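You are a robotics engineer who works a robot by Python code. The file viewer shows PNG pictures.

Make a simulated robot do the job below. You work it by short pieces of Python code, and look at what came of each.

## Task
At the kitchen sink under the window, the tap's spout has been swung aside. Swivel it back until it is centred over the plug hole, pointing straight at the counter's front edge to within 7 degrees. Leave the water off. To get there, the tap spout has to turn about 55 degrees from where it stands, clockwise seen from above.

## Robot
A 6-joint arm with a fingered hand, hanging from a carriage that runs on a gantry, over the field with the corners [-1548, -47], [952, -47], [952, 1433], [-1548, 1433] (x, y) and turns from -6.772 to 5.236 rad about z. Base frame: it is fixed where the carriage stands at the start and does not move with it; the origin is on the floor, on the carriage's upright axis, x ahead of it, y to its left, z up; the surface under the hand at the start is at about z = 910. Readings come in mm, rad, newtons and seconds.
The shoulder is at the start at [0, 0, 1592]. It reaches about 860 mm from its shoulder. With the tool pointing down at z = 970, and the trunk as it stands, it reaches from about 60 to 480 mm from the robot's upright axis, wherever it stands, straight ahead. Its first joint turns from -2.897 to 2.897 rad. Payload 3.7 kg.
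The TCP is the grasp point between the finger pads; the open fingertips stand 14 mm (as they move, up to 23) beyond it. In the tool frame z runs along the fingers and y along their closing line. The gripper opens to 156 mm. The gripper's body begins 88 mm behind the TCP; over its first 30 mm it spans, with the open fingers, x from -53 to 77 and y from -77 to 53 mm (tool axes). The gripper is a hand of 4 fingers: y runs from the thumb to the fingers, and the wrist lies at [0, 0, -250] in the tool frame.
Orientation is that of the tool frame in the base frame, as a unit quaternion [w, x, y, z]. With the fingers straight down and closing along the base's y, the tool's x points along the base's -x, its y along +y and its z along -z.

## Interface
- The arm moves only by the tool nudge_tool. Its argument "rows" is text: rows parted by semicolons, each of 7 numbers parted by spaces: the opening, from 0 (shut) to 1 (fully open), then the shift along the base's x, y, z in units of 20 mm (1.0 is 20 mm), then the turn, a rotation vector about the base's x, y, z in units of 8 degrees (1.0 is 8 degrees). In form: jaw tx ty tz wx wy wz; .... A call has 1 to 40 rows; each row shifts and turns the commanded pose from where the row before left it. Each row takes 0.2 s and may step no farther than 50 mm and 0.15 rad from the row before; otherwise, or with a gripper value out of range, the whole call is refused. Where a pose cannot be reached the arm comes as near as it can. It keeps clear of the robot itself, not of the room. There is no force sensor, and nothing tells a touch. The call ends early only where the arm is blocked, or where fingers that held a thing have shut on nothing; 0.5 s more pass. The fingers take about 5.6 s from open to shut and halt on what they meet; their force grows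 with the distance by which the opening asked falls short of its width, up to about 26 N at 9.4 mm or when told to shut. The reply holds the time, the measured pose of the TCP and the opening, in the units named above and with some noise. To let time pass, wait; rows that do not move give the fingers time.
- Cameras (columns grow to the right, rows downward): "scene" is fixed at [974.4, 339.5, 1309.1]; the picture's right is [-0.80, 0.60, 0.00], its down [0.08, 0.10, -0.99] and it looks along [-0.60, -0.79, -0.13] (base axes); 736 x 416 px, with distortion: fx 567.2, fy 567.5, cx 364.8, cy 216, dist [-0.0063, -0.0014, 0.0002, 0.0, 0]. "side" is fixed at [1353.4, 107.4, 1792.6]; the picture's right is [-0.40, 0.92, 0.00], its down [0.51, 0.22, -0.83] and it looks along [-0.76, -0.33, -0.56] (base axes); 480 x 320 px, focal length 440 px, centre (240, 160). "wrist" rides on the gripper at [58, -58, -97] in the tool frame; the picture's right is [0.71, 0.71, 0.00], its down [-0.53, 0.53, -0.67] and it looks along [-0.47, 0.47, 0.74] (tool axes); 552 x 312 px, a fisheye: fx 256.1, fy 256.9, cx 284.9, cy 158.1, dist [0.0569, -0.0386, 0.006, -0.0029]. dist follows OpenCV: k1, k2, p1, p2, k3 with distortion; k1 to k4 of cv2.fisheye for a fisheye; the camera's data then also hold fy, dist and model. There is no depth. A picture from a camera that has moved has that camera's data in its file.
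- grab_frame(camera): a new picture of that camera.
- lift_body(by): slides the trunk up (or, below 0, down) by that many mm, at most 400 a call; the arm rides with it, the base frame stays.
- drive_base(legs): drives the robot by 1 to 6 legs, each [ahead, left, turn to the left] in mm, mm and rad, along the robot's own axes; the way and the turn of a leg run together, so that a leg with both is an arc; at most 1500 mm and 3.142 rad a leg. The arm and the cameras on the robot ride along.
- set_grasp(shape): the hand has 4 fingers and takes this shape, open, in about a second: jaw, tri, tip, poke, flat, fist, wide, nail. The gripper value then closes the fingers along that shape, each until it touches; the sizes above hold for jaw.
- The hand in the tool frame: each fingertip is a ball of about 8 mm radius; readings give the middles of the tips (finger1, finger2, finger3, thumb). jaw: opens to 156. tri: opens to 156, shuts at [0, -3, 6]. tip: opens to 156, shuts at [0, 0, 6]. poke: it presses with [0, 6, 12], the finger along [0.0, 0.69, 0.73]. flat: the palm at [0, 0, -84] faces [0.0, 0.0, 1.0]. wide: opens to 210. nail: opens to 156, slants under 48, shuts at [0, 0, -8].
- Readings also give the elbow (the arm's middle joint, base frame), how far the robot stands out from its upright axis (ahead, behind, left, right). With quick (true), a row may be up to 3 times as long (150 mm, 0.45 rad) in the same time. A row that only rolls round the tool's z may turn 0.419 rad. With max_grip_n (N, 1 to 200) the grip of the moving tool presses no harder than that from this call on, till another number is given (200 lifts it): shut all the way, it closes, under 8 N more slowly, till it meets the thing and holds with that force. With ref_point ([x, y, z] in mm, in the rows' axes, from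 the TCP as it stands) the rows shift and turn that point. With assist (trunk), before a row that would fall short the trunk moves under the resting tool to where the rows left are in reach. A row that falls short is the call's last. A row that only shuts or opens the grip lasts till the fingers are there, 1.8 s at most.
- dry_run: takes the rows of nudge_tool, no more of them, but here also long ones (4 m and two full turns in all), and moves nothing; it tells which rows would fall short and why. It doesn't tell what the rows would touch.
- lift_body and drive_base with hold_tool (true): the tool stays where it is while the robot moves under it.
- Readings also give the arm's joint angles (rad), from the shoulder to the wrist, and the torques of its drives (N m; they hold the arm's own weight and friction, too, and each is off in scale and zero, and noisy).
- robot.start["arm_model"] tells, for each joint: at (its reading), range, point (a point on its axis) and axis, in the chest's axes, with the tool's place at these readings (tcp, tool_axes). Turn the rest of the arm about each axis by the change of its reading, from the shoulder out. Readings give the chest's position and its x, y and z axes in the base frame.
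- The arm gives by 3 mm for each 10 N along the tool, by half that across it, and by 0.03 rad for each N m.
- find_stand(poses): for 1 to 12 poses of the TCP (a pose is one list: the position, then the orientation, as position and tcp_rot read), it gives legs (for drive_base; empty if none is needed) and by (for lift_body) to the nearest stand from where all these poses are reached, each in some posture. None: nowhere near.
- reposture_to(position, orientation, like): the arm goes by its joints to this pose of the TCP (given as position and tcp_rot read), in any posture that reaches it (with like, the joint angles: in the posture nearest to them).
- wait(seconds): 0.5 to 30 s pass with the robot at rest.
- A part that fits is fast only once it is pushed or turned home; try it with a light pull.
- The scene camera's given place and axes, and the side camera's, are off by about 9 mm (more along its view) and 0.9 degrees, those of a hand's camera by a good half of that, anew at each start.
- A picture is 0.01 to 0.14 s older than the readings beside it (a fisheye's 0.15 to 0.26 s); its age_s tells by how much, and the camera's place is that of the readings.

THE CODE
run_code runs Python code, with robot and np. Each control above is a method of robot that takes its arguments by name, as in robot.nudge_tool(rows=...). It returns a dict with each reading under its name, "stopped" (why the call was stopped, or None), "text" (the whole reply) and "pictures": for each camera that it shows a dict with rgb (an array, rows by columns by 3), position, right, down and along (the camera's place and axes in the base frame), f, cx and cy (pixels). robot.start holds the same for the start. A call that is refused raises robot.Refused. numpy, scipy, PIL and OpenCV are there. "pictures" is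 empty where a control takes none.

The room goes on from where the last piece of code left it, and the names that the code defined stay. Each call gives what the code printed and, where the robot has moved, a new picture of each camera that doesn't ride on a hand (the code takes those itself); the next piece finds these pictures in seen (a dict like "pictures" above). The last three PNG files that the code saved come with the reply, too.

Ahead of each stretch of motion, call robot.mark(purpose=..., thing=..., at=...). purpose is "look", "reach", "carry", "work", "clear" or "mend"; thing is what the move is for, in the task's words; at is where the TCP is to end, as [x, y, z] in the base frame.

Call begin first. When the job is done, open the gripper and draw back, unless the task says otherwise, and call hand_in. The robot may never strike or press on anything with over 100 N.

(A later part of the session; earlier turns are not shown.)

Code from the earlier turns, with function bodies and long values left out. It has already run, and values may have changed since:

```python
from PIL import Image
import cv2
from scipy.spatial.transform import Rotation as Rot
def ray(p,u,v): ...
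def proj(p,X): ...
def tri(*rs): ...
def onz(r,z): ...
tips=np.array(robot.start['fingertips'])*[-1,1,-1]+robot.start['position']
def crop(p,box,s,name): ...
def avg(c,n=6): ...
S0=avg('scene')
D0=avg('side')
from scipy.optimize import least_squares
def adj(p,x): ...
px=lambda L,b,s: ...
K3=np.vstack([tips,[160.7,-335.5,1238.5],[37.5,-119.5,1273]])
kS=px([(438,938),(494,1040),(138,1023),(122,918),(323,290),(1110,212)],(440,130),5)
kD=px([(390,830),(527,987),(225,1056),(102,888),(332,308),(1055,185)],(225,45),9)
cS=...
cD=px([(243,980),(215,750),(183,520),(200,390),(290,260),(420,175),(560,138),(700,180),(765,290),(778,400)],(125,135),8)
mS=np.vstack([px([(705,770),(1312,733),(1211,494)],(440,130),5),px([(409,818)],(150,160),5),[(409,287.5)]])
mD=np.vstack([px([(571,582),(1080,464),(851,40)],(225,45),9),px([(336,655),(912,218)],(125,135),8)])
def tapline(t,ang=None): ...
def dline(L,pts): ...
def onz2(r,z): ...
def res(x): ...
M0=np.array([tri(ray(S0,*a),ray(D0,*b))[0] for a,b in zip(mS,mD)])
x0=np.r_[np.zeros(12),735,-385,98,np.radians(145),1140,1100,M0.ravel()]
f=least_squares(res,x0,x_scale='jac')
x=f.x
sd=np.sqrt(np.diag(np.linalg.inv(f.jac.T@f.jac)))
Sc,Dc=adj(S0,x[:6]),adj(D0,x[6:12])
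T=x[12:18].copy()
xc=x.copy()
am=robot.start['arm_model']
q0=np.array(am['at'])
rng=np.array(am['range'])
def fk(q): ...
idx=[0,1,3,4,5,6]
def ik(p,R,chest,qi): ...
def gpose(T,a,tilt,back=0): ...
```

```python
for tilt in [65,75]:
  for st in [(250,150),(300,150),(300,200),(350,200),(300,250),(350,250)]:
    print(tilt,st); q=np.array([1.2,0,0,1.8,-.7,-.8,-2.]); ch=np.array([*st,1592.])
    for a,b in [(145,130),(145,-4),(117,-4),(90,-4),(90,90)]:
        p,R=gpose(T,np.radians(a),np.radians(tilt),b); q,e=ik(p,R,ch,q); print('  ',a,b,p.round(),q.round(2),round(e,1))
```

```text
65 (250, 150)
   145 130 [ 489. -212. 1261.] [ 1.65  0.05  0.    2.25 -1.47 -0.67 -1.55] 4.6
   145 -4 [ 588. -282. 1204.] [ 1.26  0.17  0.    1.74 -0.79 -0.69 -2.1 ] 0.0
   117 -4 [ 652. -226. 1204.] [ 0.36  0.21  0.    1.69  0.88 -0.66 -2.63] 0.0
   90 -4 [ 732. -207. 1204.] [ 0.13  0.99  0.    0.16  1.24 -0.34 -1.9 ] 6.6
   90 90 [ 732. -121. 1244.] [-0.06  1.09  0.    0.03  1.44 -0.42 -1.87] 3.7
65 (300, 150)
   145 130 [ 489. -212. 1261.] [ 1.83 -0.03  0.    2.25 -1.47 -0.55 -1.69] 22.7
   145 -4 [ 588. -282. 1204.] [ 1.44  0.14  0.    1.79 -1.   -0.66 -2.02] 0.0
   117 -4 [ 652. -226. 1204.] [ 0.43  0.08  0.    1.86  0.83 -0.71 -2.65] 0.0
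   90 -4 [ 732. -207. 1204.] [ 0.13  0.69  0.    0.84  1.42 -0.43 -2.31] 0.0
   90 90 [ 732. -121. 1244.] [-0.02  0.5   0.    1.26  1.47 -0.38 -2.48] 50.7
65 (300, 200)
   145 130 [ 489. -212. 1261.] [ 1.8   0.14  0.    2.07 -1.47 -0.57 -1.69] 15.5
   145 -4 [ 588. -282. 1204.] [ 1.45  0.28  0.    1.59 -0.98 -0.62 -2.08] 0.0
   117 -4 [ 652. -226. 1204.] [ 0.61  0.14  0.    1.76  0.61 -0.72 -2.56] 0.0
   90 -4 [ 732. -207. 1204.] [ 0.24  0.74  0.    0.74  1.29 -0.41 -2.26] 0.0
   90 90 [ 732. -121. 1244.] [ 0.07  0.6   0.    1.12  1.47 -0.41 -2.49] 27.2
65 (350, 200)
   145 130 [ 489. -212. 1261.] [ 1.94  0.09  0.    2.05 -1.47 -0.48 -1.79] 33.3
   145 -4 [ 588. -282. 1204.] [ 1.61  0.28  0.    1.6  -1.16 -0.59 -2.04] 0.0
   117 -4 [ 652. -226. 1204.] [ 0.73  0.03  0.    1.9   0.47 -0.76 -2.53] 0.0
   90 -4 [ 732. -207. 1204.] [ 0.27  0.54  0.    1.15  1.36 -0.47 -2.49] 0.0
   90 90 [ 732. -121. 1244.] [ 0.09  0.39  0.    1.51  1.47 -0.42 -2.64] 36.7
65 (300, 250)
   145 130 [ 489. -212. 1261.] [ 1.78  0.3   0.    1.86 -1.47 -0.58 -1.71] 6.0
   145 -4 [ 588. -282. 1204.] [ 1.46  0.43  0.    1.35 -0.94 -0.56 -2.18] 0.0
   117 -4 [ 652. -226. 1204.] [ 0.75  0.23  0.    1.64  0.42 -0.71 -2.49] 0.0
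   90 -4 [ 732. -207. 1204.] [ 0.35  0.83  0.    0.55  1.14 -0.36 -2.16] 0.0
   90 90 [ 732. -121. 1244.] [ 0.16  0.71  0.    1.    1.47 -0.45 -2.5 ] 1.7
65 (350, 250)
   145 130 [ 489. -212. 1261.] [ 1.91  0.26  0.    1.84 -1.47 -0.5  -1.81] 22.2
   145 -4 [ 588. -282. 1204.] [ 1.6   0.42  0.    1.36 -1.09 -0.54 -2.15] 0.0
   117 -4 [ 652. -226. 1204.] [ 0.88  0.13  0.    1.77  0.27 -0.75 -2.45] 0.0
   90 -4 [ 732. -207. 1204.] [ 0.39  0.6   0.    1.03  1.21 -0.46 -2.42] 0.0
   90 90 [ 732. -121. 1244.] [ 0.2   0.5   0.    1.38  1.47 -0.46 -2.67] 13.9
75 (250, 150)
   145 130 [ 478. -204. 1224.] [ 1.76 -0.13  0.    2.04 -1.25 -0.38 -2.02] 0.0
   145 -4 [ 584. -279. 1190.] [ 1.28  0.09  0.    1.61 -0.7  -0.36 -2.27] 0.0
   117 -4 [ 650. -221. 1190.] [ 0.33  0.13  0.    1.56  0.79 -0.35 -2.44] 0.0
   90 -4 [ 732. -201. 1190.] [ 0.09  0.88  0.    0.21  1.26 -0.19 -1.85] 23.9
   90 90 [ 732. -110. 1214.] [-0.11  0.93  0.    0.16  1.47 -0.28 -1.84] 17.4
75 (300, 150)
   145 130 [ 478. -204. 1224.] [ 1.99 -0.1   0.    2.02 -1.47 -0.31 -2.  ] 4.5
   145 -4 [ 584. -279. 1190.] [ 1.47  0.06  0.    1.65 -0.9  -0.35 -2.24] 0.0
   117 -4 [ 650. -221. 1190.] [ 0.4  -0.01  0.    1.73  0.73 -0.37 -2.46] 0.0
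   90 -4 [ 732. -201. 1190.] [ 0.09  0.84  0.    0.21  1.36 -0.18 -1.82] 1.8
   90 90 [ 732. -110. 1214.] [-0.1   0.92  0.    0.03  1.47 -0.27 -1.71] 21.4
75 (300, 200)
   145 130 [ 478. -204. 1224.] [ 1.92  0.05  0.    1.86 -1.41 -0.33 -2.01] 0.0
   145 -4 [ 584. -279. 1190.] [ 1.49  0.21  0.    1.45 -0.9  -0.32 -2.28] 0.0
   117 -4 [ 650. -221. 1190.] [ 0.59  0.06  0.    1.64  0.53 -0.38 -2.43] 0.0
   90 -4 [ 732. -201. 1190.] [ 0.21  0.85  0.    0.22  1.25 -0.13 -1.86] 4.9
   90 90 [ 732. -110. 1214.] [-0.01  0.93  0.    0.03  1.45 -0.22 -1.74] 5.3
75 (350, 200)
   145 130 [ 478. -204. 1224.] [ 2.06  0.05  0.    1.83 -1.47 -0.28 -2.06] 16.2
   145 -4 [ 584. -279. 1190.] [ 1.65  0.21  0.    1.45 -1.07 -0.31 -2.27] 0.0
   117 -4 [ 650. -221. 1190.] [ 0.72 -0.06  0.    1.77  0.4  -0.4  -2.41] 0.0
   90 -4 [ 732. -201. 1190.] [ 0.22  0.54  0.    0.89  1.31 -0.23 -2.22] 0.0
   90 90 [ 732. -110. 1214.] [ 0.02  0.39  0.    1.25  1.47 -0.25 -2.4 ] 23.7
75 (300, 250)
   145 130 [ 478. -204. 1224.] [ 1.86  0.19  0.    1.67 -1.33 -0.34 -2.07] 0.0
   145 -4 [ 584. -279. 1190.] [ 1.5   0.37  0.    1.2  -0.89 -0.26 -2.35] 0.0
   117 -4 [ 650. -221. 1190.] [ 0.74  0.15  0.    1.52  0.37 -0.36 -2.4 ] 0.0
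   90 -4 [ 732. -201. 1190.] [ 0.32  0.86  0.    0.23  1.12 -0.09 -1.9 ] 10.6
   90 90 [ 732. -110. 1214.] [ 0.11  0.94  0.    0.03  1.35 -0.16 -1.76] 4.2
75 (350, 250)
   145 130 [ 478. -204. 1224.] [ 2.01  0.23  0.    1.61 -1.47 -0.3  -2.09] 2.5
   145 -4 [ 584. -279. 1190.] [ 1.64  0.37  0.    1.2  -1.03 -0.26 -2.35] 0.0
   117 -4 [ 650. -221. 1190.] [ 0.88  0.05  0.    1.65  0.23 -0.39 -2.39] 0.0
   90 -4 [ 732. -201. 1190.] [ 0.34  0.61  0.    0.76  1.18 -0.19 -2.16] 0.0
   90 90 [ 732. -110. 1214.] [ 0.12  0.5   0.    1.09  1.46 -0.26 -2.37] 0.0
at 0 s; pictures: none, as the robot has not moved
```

```python
from scipy.spatial.transform import Slerp
def q2R(q): return Rot.from_quat([q[1],q[2],q[3],q[0]]).as_matrix()
def R2q(R): q=Rot.from_matrix(R).as_quat(); return [q[3],q[0],q[1],q[2]]
def mkrows(p0,R0,poses,jaws):
    out=[]; 
    if np.isscalar(jaws): jaws=[jaws]*len(poses)
    for (p,R),j in zip(poses,jaws):
        d=(np.array(p)-p0)/20; w=np.degrees(Rot.from_matrix(R@R0.T).as_rotvec())/8
        out.append(' '.join('%.4f'%v for v in [j,*d,*w])); p0,R0=np.array(p),R
    return '; '.join(out)
def ease(n):
    v=np.minimum(1,np.minimum(np.arange(1,n+1),np.arange(n,0,-1))/2.5); return np.cumsum(v)/v.sum()
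def line(p0,R0,p1,R1,n):
    w=Rot.from_matrix(R1@R0.T).as_rotvec()
    return [(p0+(p1-p0)*s,Rot.from_rotvec(w*s).as_matrix()@R0) for s in ease(n)]
TILT=np.radians(70)
p0=np.array(robot.start['position']);R0=q2R(robot.start['tcp_rot'])
pg,Rg=gpose(T,T[3],TILT,0)
for pA in [(200,-370,1205),(190,-380,1210),(220,-370,1205)]:
    pA=np.array(pA,float); path=line(p0,R0,pA,Rg,11); q=q0.copy()
    for p,R in path:
        q,e=ik(p,R,np.array([0,0,1592.]),q); tp=p+np.array(robot.start['fingertips'])@R.T
        print(p.round(),q.round(2),round(e,1),tp.min(0).round(),tp.max(0).round())
    print(robot.dry_run(rows=mkrows(p0,R0,path,1))['text'])
# sill front edge
for q_ in [(0,585),(965,465)]:
    o,d=ray(Sc,q_[0]/2,q_[1]/2); o1,d1=ray(Dc,110/3,955/3); _,d2=ray(Dc,745/3,285/3); n=np.cross(d1,d2)
    print('sill',o+d*((o1-o)@n)/(d@n))
```

```text
[ 162. -336.  998.] [ 1.32  0.29  0.    1.31 -1.12 -1.54 -1.78] 0.0 [  76. -422.  989.] [ 248. -250.  996.]
[ 166. -339. 1016.] [ 1.38  0.29  0.    1.39 -1.44 -1.47 -1.52] 0.0 [  80. -425. 1001.] [ 251. -254. 1022.]
[ 170. -343. 1039.] [ 1.43  0.21  0.    1.57 -1.47 -1.38 -1.55] 5.3 [  87. -428. 1016.] [ 255. -260. 1053.]
[ 174. -347. 1062.] [ 1.49  0.14  0.    1.72 -1.47 -1.27 -1.6 ] 7.3 [  94. -430. 1031.] [ 257. -265. 1084.]
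[ 178. -351. 1085.] [ 1.55  0.09  0.    1.83 -1.47 -1.15 -1.65] 7.1 [ 101. -432. 1047.] [ 259. -272. 1114.]
[ 182. -354. 1108.] [ 1.62  0.05  0.    1.91 -1.47 -1.03 -1.7 ] 5.5 [ 110. -434. 1064.] [ 259. -279. 1144.]
[ 187. -358. 1131.] [ 1.69  0.02  0.    1.96 -1.47 -0.89 -1.75] 3.1 [ 119. -435. 1082.] [ 259. -286. 1173.]
[ 191. -362. 1154.] [ 1.76  0.    0.    1.99 -1.47 -0.75 -1.8 ] 0.1 [ 129. -435. 1101.] [ 259. -294. 1202.]
[ 195. -366. 1177.] [ 1.81 -0.03  0.    2.   -1.43 -0.61 -1.89] 0.0 [ 139. -435. 1120.] [ 258. -302. 1229.]
[ 198. -369. 1196.] [ 1.84 -0.04  0.    1.99 -1.4  -0.5  -1.95] 0.0 [ 148. -435. 1137.] [ 256. -308. 1250.]
[ 200. -370. 1205.] [ 1.85 -0.05  0.    1.98 -1.39 -0.44 -1.98] 0.0 [ 152. -434. 1146.] [ 256. -311. 1261.]
would fall short: row 3, 4, 5, 6 (row 3: joint 4 at its end (1 is at the shoulder); short by 18.0 mm and 0.105 rad; another posture of the arm reaches the last pose; with assist the robot looks for a place from which the rows are in reach)
fingertips at the last pose, as now bent (base frame): [[153.0, -411.0, 1145.0], [222.0, -312.0, 1145.0], [256.0, -336.0, 1260.0], [186.0, -435.0, 1259.0]]
[ 162. -337.  998.] [ 1.32  0.29  0.    1.31 -1.13 -1.54 -1.77] 0.0 [  76. -422.  989.] [ 248. -251.  997.]
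[ 164. -341. 1017.] [ 1.38  0.29  0.    1.39 -1.45 -1.47 -1.52] 0.0 [  79. -426. 1002.] [ 250. -256. 1022.]
[ 168. -345. 1040.] [ 1.44  0.22  0.    1.57 -1.47 -1.38 -1.56] 6.0 [  84. -430. 1017.] [ 252. -262. 1054.]
[ 171. -350. 1064.] [ 1.5   0.15  0.    1.71 -1.47 -1.27 -1.61] 8.6 [  90. -434. 1033.] [ 254. -269. 1086.]
[ 174. -355. 1088.] [ 1.57  0.1   0.    1.82 -1.47 -1.15 -1.66] 8.9 [  97. -437. 1050.] [ 254. -276. 1117.]
[ 177. -360. 1111.] [ 1.64  0.06  0.    1.9  -1.47 -1.02 -1.71] 7.9 [ 104. -439. 1067.] [ 254. -284. 1147.]
[ 180. -365. 1135.] [ 1.71  0.03  0.    1.95 -1.47 -0.88 -1.76] 6.0 [ 113. -441. 1085.] [ 253. -292. 1177.]
[ 183. -369. 1158.] [ 1.78  0.02  0.    1.98 -1.47 -0.74 -1.81] 3.6 [ 121. -443. 1105.] [ 251. -301. 1206.]
[ 186. -374. 1182.] [ 1.83  0.01  0.    1.98 -1.47 -0.6  -1.86] 0.4 [ 130. -444. 1125.] [ 249. -310. 1233.]
[ 189. -378. 1201.] [ 1.87 -0.    0.    1.97 -1.44 -0.49 -1.92] 0.0 [ 138. -444. 1142.] [ 247. -318. 1255.]
[ 190. -380. 1210.] [ 1.88 -0.01  0.    1.96 -1.43 -0.43 -1.95] 0.0 [ 142. -444. 1151.] [ 246. -321. 1266.]
would fall short: row 3, 4, 5, 6, 7 (row 3: joint 4 at its end (1 is at the shoulder); short by 20.0 mm and 0.105 rad; another posture of the arm reaches the last pose; with assist the robot looks for a place from which the rows are in reach)
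fingertips at the last pose, as now bent (base frame): [[142.0, -421.0, 1150.0], [212.0, -322.0, 1150.0], [246.0, -346.0, 1264.0], [176.0, -445.0, 1264.0]]
[ 163. -336.  998.] [ 1.32  0.29  0.    1.31 -1.12 -1.54 -1.78] 0.0 [  77. -422.  989.] [ 249. -250.  996.]
[ 168. -339. 1016.] [ 1.37  0.29  0.    1.39 -1.43 -1.47 -1.53] 0.0 [  83. -425. 1001.] [ 254. -254. 1022.]
[ 175. -343. 1039.] [ 1.41  0.22  0.    1.56 -1.47 -1.38 -1.53] 4.4 [  91. -428. 1016.] [ 259. -260. 1053.]
[ 181. -347. 1062.] [ 1.47  0.15  0.    1.71 -1.47 -1.28 -1.58] 5.9 [ 100. -430. 1031.] [ 264. -265. 1084.]
[ 187. -351. 1085.] [ 1.52  0.11  0.    1.82 -1.47 -1.17 -1.62] 5.0 [ 110. -432. 1047.] [ 268. -272. 1114.]
[ 194. -354. 1108.] [ 1.58  0.07  0.    1.9  -1.47 -1.04 -1.66] 2.5 [ 121. -434. 1064.] [ 270. -279. 1144.]
[ 200. -358. 1131.] [ 1.64  0.04  0.    1.96 -1.45 -0.91 -1.72] 0.0 [ 132. -435. 1082.] [ 273. -286. 1173.]
[ 206. -362. 1154.] [ 1.69 -0.01  0.    1.99 -1.39 -0.78 -1.82] 0.0 [ 144. -435. 1101.] [ 274. -294. 1202.]
[ 212. -366. 1177.] [ 1.73 -0.04  0.    2.   -1.34 -0.64 -1.91] 0.0 [ 157. -435. 1120.] [ 275. -302. 1229.]
[ 217. -369. 1196.] [ 1.75 -0.06  0.    1.99 -1.31 -0.53 -1.97] 0.0 [ 167. -435. 1137.] [ 275. -308. 1250.]
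[ 220. -370. 1205.] [ 1.76 -0.06  0.    1.98 -1.29 -0.47 -2.  ] 0.0 [ 172. -434. 1146.] [ 276. -311. 1261.]
would fall short: row 3, 4 (row 3: joint 4 at its end (1 is at the shoulder); short by 14.0 mm and 0.07 rad; another posture of the arm reaches the last pose; with assist the robot looks for a place from which the rows are in reach)
fingertips at the last pose, as now bent (base frame): [[172.0, -411.0, 1145.0], [242.0, -312.0, 1145.0], [276.0, -336.0, 1260.0], [206.0, -435.0, 1259.0]]
sill [ 930.921 -394.712 1150.7  ]
sill [ 138.855 -402.489 1147.095]
at 0 s; pictures: scene, side
```

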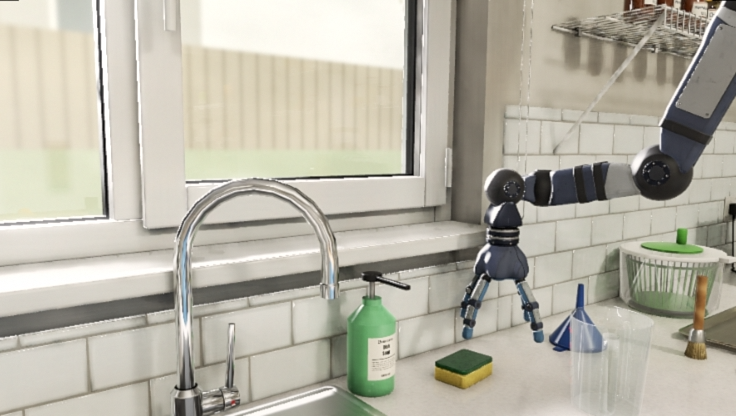

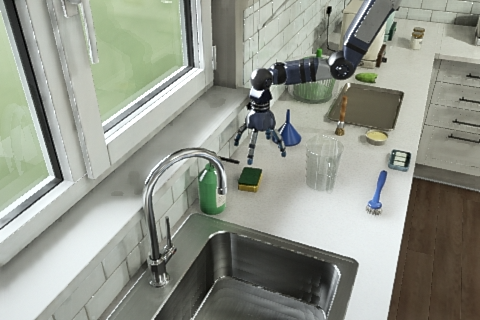

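```python
def crop2(p,box,s,name,lo=120,hi=240,over=()):
    im=Image.fromarray(p['rgb']).crop(box); a=np.array(im.resize((im.width*s,im.height*s),Image.BICUBIC)).astype(float)
    a=np.ascontiguousarray(np.clip((a-lo)/(hi-lo)*255,0,255).astype(np.uint8))
    for L in over:
        for u in (proj(p,L)-box[:2])*s: cv2.circle(a,(int(u[0]),int(u[1])),2,(255,0,0),-1)
    Image.fromarray(a).save(name)
th=np.linspace(0,2*np.pi,30)
circ=lambda x,y,z,r:np.stack([x+r*np.cos(th),y+r*np.sin(th),z+0*th],1)
ov=[circ(155,-117,1050,60),circ(155,-117,910,48)]
crop2(Sc,(550,285,690,416),7,'a.png',over=ov); crop2(Dc,(290,120,360,205),12,'b.png',over=ov)
ST=np.array([355,260,1592.])
q=np.array([1.6,.3,0,1.5,-1.1,-.4,-2.1])
for a,b in [(145,90),(145,-4),(117,-4),(90,-4),(87,-4),(90,60),(90,100)]:
    p,R=gpose(T,np.radians(a),TILT,b); q,e=ik(p,R,ST,q); print(a,b,p.round(),q.round(2),round(e,1))
    if (a,b)==(145,90): qpre=q.copy()
for s in ease(12):
    p,R=fk(q0+(qpre-q0)*s); p=p+ST; tp=p+np.array(robot.start['fingertips'])@R.T
    print(p.round(),tp.min(0).round(),tp.max(0).round(),'pump',np.linalg.norm(tp-[420,-298,1101],axis=1).min().round(),'tap',min(np.linalg.norm(tapline(T)-t,axis=1).min() for t in tp).round())
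```

```text
145 90 [ 513. -229. 1229.] [ 1.87  0.33  0.    1.57 -1.39 -0.43 -2.01] 0.0
145 -4 [ 586. -280. 1197.] [ 1.63  0.42  0.    1.24 -1.05 -0.4  -2.27] 0.0
117 -4 [ 651. -223. 1197.] [ 0.92  0.09  0.    1.7   0.2  -0.57 -2.4 ] 0.0
90 -4 [ 732. -204. 1197.] [ 0.39  0.58  0.    0.94  1.16 -0.33 -2.31] 0.0
87 -4 [ 742. -204. 1197.] [ 0.37  0.7   0.    0.7   1.2  -0.29 -2.19] 0.0
90 60 [ 732. -143. 1219.] [ 0.24  0.51  0.    1.18  1.37 -0.38 -2.49] 0.0
90 100 [ 732. -106. 1233.] [ 0.16  0.47  0.    1.31  1.47 -0.37 -2.57] 6.5
[519. -87. 992.] [ 433. -172.  984.] [605.  -1. 991.] pump 196.0 tap 173.0
[ 526. -109. 1002.] [ 441. -194.  986.] [ 612.  -24. 1008.] pump 178.0 tap 147.0
[ 533. -135. 1017.] [ 450. -220.  993.] [ 618.  -51. 1032.] pump 156.0 tap 114.0
[ 538. -159. 1036.] [ 458. -243. 1004.] [ 621.  -77. 1059.] pump 138.0 tap 82.0
[ 541. -180. 1058.] [ 464. -262. 1019.] [ 621. -101. 1088.] pump 125.0 tap 54.0
[ 541. -198. 1083.] [ 468. -278. 1038.] [ 618. -122. 1119.] pump 118.0 tap 41.0
[ 539. -213. 1109.] [ 471. -290. 1059.] [ 613. -139. 1151.] pump 95.0 tap 47.0
[ 536. -223. 1137.] [ 472. -298. 1083.] [ 606. -153. 1184.] pump 76.0 tap 55.0
[ 530. -230. 1166.] [ 471. -301. 1109.] [ 596. -163. 1216.] pump 66.0 tap 67.0
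[ 524. -232. 1195.] [ 469. -300. 1136.] [ 585. -169. 1248.] pump 69.0 tap 84.0
[ 517. -231. 1218.] [ 467. -297. 1159.] [ 574. -171. 1273.] pump 80.0 tap 101.0
[ 513. -229. 1229.] [ 465. -294. 1170.] [ 569. -171. 1285.] pump 87.0 tap 111.0
at 0 s; pictures: a.png, b.png
```

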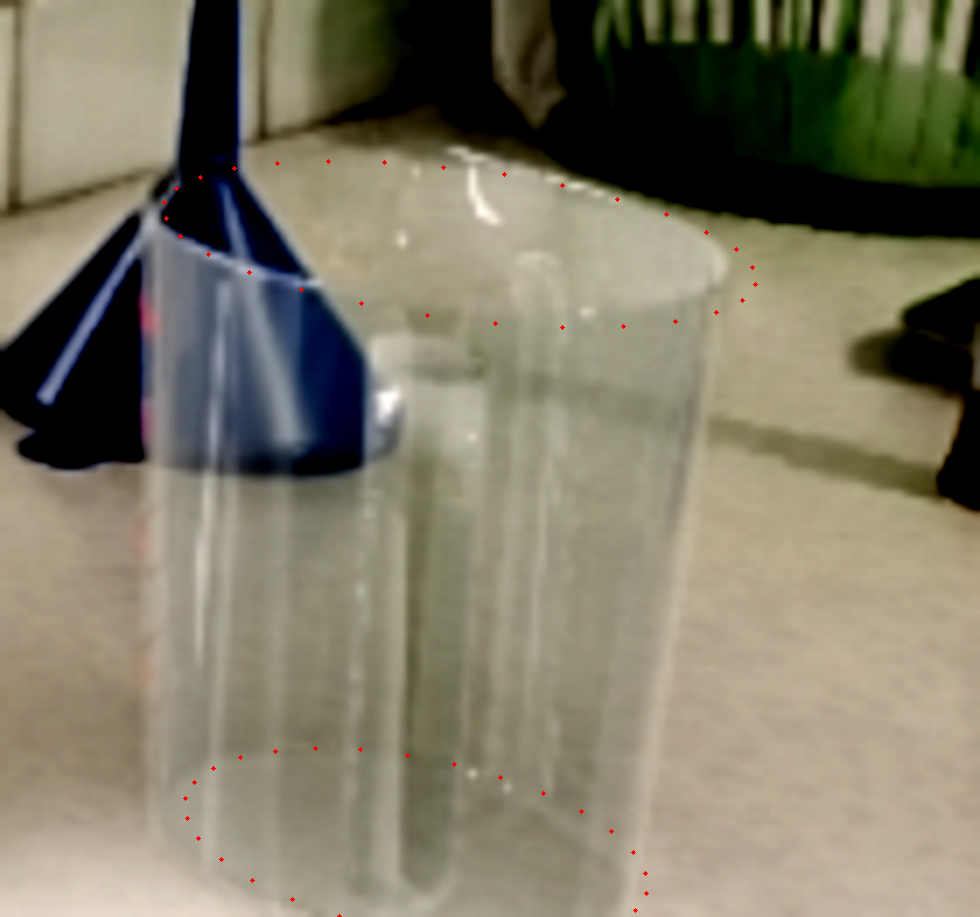

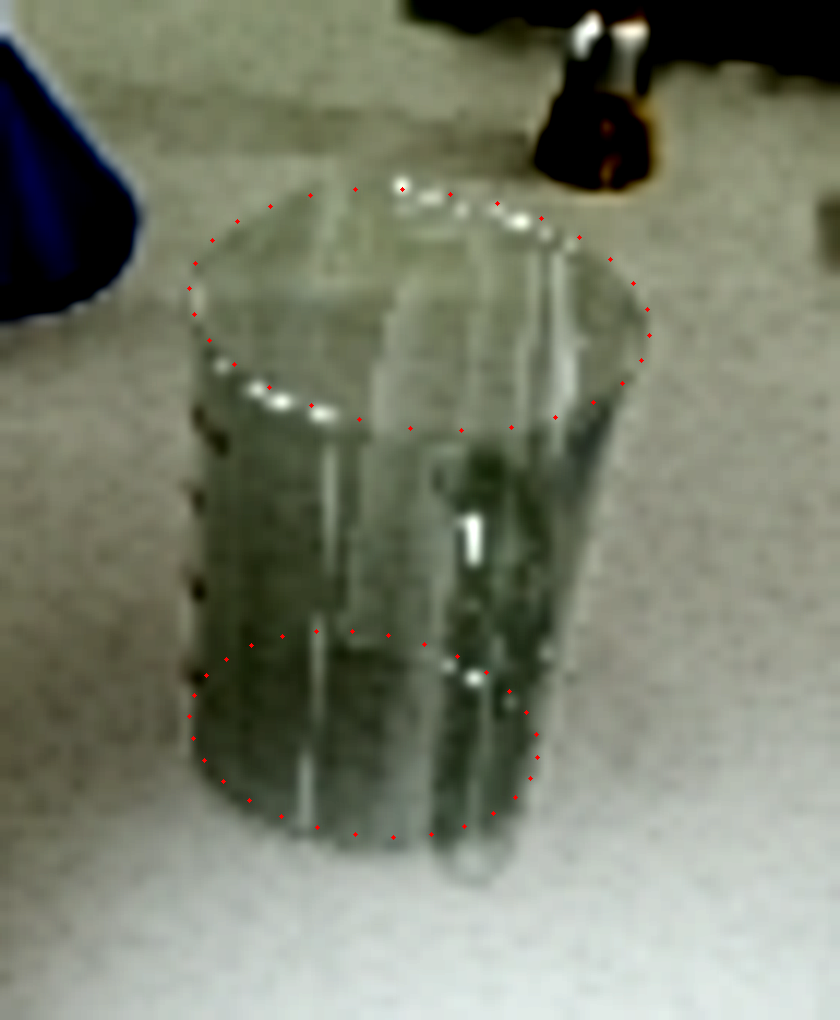

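```python
robot.mark(purpose='reach',thing='tap spout',at=[516,-75,989])
r=robot.drive_base(legs=[[355,260,0]]); print(r['text'])
W1=robot.grab_frame(camera='wrist')['pictures']['wrist']
crop(W1,(0,0,552,312),2,'w.png')
```

```text
time: 2.7
position: [518.1, -81.1, 987.6]
tcp_rot: [0.0, 0.001, 1.0, 0.0]
gripper_width: 155.8
shape: jaw
fingertips: [[86.5, 0.2, 5.2], [0.0, 86.2, 6.1], [-85.8, -0.5, 5.0], [-0.4, -85.2, 6.3]]
joint angles: [1.264, 0.269, 0.0, 1.302, -0.785, -1.571, -2.051]
joint torques: [0.65, 10.95, -0.29, 4.83, 0.05, -0.02, 0.04]
elbow: [396.3, 136.9, 1274.1]
trunk travel left (down, up): [-658.0, 21.0]
robot x, y, heading: [359.5, 253.0, -0.005]
stands out: [288.0, 94.0, 94.0, 430.0]
chest position: [358.3, 255.3, 1591.4]
chest axes: [[1.0, -0.0031, 0.0], [0.0031, 1.0, -0.0001], [0.0, 0.0001, 1.0]]
at 3 s; pictures: scene, side, w.png
```

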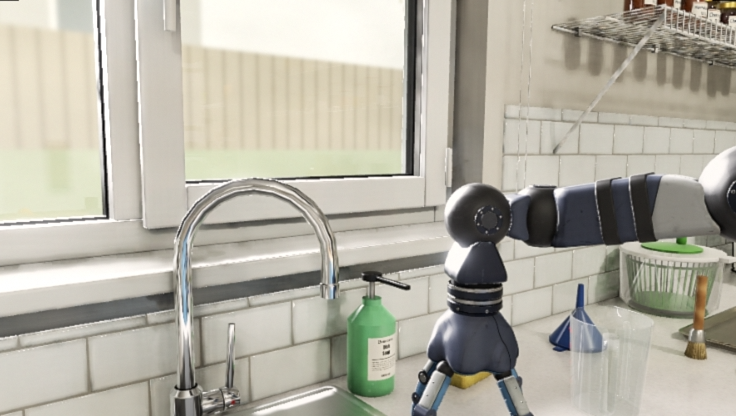

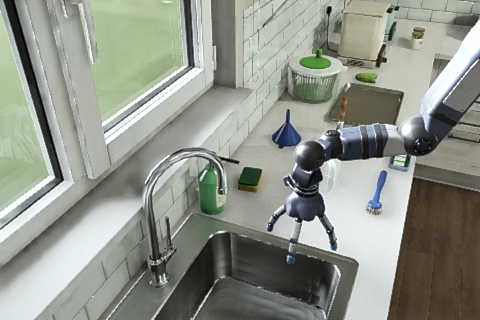

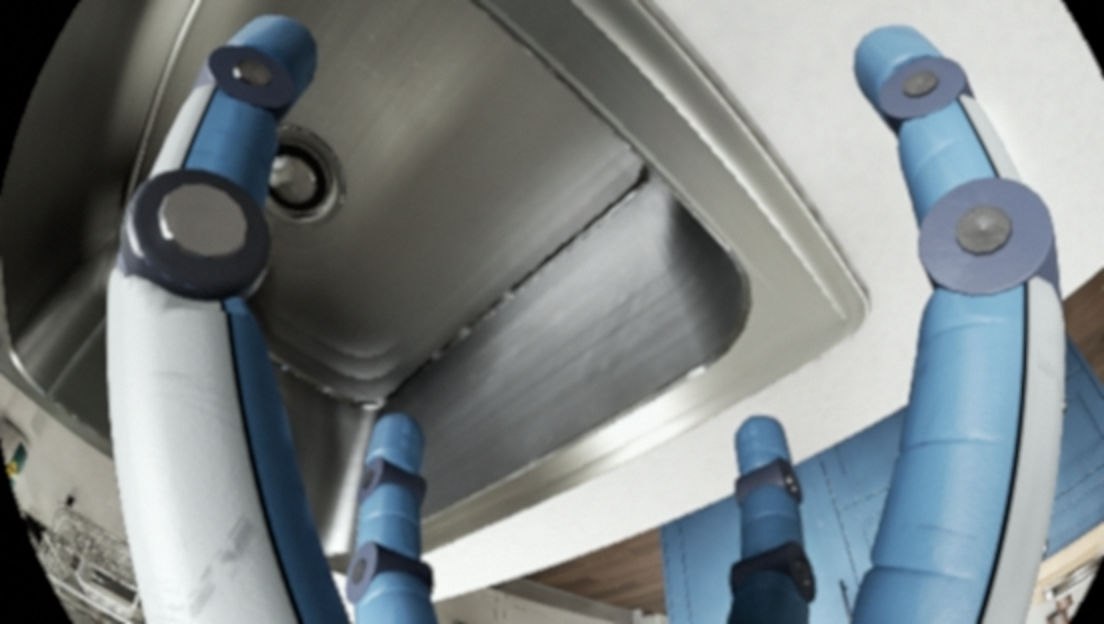

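```python
for z in [720,735,750]: print('plug',onz(ray(W1,295/2,175/2),z))
print('sink corners',onz(ray(W1,872/2,310/2),912),onz(ray(W1,330/2,585/2),912))
S1=adj(avg('scene'),xc[:6]);D1=adj(avg('side'),xc[6:12])
p1=np.array(r['position']);R1=q2R(r['tcp_rot']); r1=r
tips1=p1+np.array(r['fingertips'])@R1.T; wr1=p1+[0,0,250]
crop2(S1,(390,160,560,416),5,'a.png',0,255,[tips1,[wr1]]); crop2(D1,(255,125,355,275),8,'b.png',0,255,[tips1,[wr1]])
ST=np.array(r['chest position'])
ppre,Rpre=gpose(T,T[3],TILT,70); qpre,e=ik(ppre,Rpre,ST,qpre); print(qpre,e)
path=[]
for s in ease(13):
    p,R=fk(q0+(qpre-q0)*s); path.append((p+ST,R))
rows1=mkrows(p1,R1,path,np.linspace(.97,.58,13))
print(robot.dry_run(rows=rows1)['text'])
```

```text
plug [ 743.4 -183.1  720. ]
plug [ 731.8 -181.3  735. ]
plug [ 720.2 -179.4  750. ]
sink corners [460.1  78.4 912. ] [1080.4   73.3  912. ]
[ 1.831  0.33   0.     1.531 -1.335 -0.434 -2.056] 1.6833113525184935e-12
every row is in reach
fingertips at the last pose, as now bent (base frame): [[481.0, -280.0, 1164.0], [551.0, -181.0, 1164.0], [585.0, -205.0, 1278.0], [515.0, -304.0, 1278.0]]
at 3 s; pictures: scene, side, a.png, b.png
```

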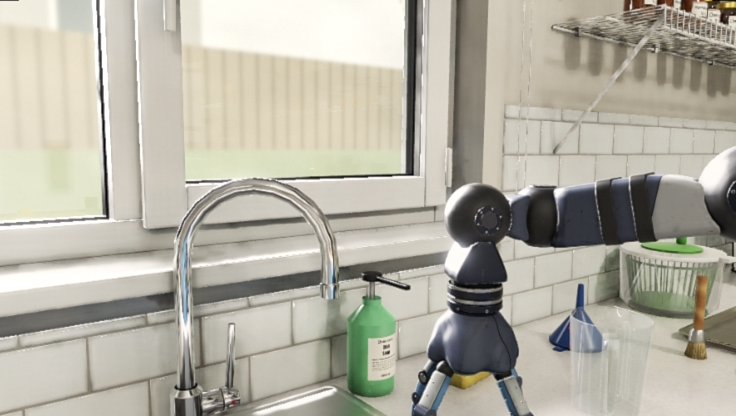

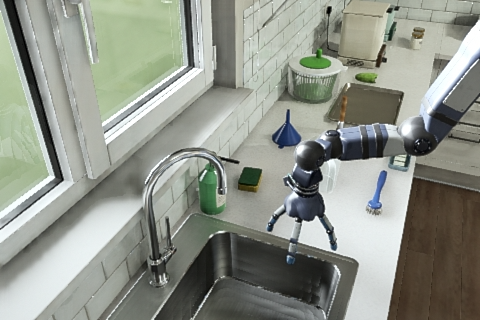

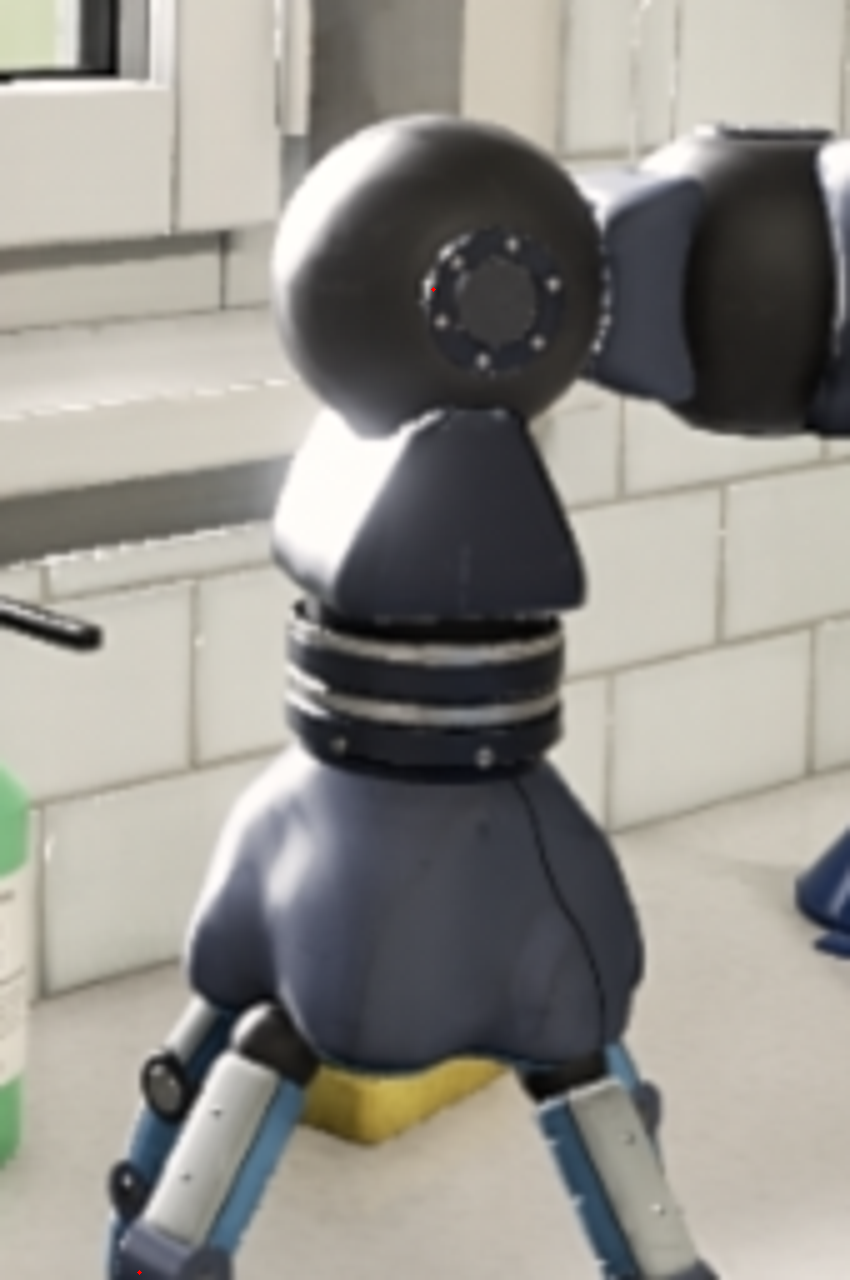

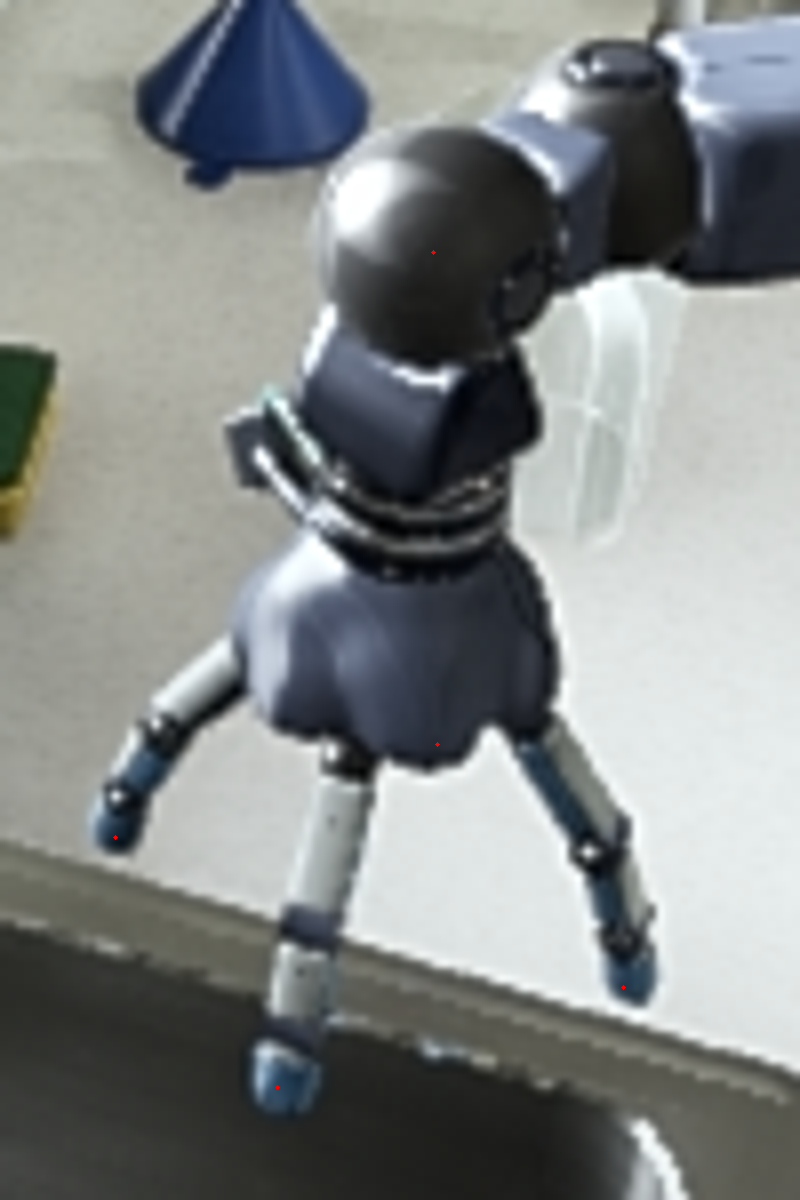

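```python
L=tapline(T); cl=[]
for (p,R) in path:
    tp=p+np.array(r1['fingertips'])@R.T
    cl.append(min(np.linalg.norm(L-t,axis=1).min() for t in tp))
print(np.round(cl))
cl2=[]
for (p,R),j in zip(path,np.linspace(1,.65,13)):
    k=8+78*j; tp=p+np.array([[k,0,6],[0,k,6],[-k,0,6],[0,-k,6]])@R.T
    cl2.append(min(np.linalg.norm(L-t,axis=1).min() for t in tp))
print(np.round(cl2))
if min(cl2)>36:
    robot.mark(purpose='reach',thing='tap spout',at=ppre.round().tolist())
    r=robot.nudge_tool(rows=rows1); print(r['text'])
    W2=robot.grab_frame(camera='wrist')['pictures']['wrist']
    crop2(W2,(0,0,552,312),2,'w.png',0,255,[L[::10]])
```

```text
[171. 149. 120.  91.  63.  39.  33.  41.  49.  58.  72.  87.  96.]
[171. 149. 122.  94.  67.  43.  30.  34.  39.  47.  60.  74.  81.]
at 3 s; pictures: none, as the robot has not moved
```

```python
def clear(path,jaws):
    out=[]
    for (p,R),j in zip(path,jaws):
        k=8+78*j; k2=(k+50)/2+8
        pts=np.array([[k,0,6],[0,k,6],[-k,0,6],[0,-k,6],[k2,0,-45],[0,k2,-45],[-k2,0,-45],[0,-k2,-45],[58,-58,-97]])
        tp=p+pts@R.T
        out.append((min(np.linalg.norm(L-t,axis=1).min() for t in tp),np.linalg.norm(tp-[420,-298,1101],axis=1).min()))
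    return np.round(out).T
ppre,Rpre=gpose(T,T[3],TILT,70)
path=[]
for s in ease(14):
    q=q0+(qpre-q0)*s; q[0]+=0.07*np.sin(np.pi*s); q[1]-=0.04*np.sin(np.pi*s); q[3]+=0.07*np.sin(np.pi*s)
    p,R=fk(q); path.append((p+ST,R)); print((p+ST).round())
print(clear(path,np.linspace(1,.65,14)))
rows1=mkrows(p1,R1,path,np.linspace(.97,.58,14))
print(robot.dry_run(rows=rows1)['text'])
```

```text
[520. -90. 991.]
[ 521. -109.  999.]
[ 521. -133. 1011.]
[ 520. -154. 1025.]
[ 519. -174. 1042.]
[ 519. -191. 1061.]
[ 518. -206. 1081.]
[ 519. -218. 1103.]
[ 520. -228. 1125.]
[ 522. -235. 1147.]
[ 524. -239. 1171.]
[ 527. -241. 1194.]
[ 528. -241. 1213.]
[ 529. -240. 1222.]
[[148. 132. 114. 101.  89.  74.  67.  63.  56.  53.  56.  65.  75.  81.]
 [158. 144. 127. 113. 102.  95.  93.  88.  74.  70.  76.  90. 106. 116.]]
every row is in reach
fingertips at the last pose, as now bent (base frame): [[482.0, -281.0, 1164.0], [551.0, -181.0, 1164.0], [585.0, -205.0, 1278.0], [516.0, -305.0, 1278.0]]
at 3 s; pictures: scene, side
```

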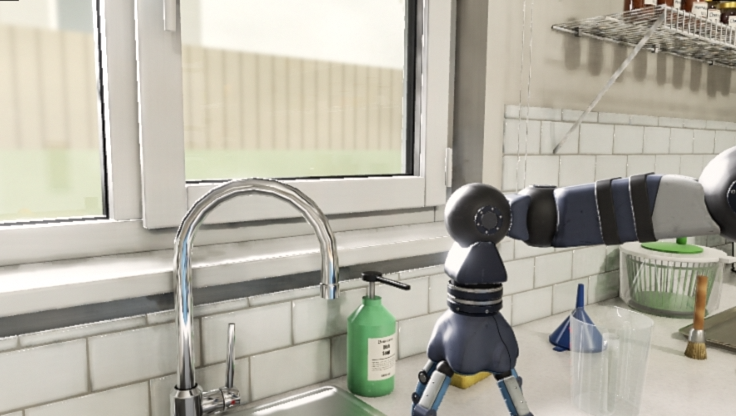

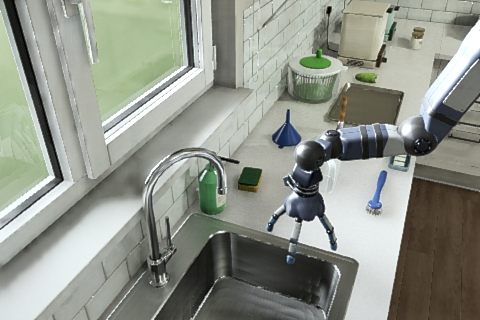

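```python
robot.mark(purpose='reach',thing='tap spout',at=ppre.round().tolist())
r=robot.nudge_tool(rows=rows1); print(r['text']); r2=r
W2=robot.grab_frame(camera='wrist')['pictures']['wrist']
p2=np.array(r['position']);R2=q2R(r['tcp_rot']); tips2=p2+np.array(r['fingertips'])@R2.T
S2=adj(avg('scene'),xc[:6]);D2=adj(avg('side'),xc[6:12])
crop2(W2,(0,0,552,312),3,'w.png',0,255,[L[::10],tips2])
crop2(S2,(260,150,440,320),6,'a.png',0,255,[tips2,L[::10]]); crop2(D2,(180,110,300,210),9,'b.png',0,255,[tips2,L[::10]])
```

```text
time: 6.0
position: [529.6, -240.0, 1224.5]
tcp_rot: [0.44, -0.073, 0.816, -0.368]
gripper_width: 92.0
shape: jaw
fingertips: [[54.1, 0.4, 6.2], [0.4, 52.7, 5.9], [-53.5, 0.1, 6.6], [0.2, -54.9, 6.0]]
joint angles: [1.831, 0.333, 0.0, 1.532, -1.344, -0.433, -2.051]
joint torques: [0.45, 11.77, -0.17, 4.81, 0.68, 1.05, -0.05]
elbow: [321.9, 115.3, 1282.9]
joints allow a turn about the tool's z of: [5.061, -0.873]
trunk travel left (down, up): [-658.0, 21.0]
robot x, y, heading: [359.9, 253.2, -0.005]
stands out: [288.0, 137.0, 94.0, 551.0]
chest position: [358.7, 255.5, 1591.4]
chest axes: [[1.0, -0.0031, 0.0], [0.0031, 1.0, 0.0], [0.0, 0.0, 1.0]]
at 6 s; pictures: scene, side, w.png, a.png, b.png
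```

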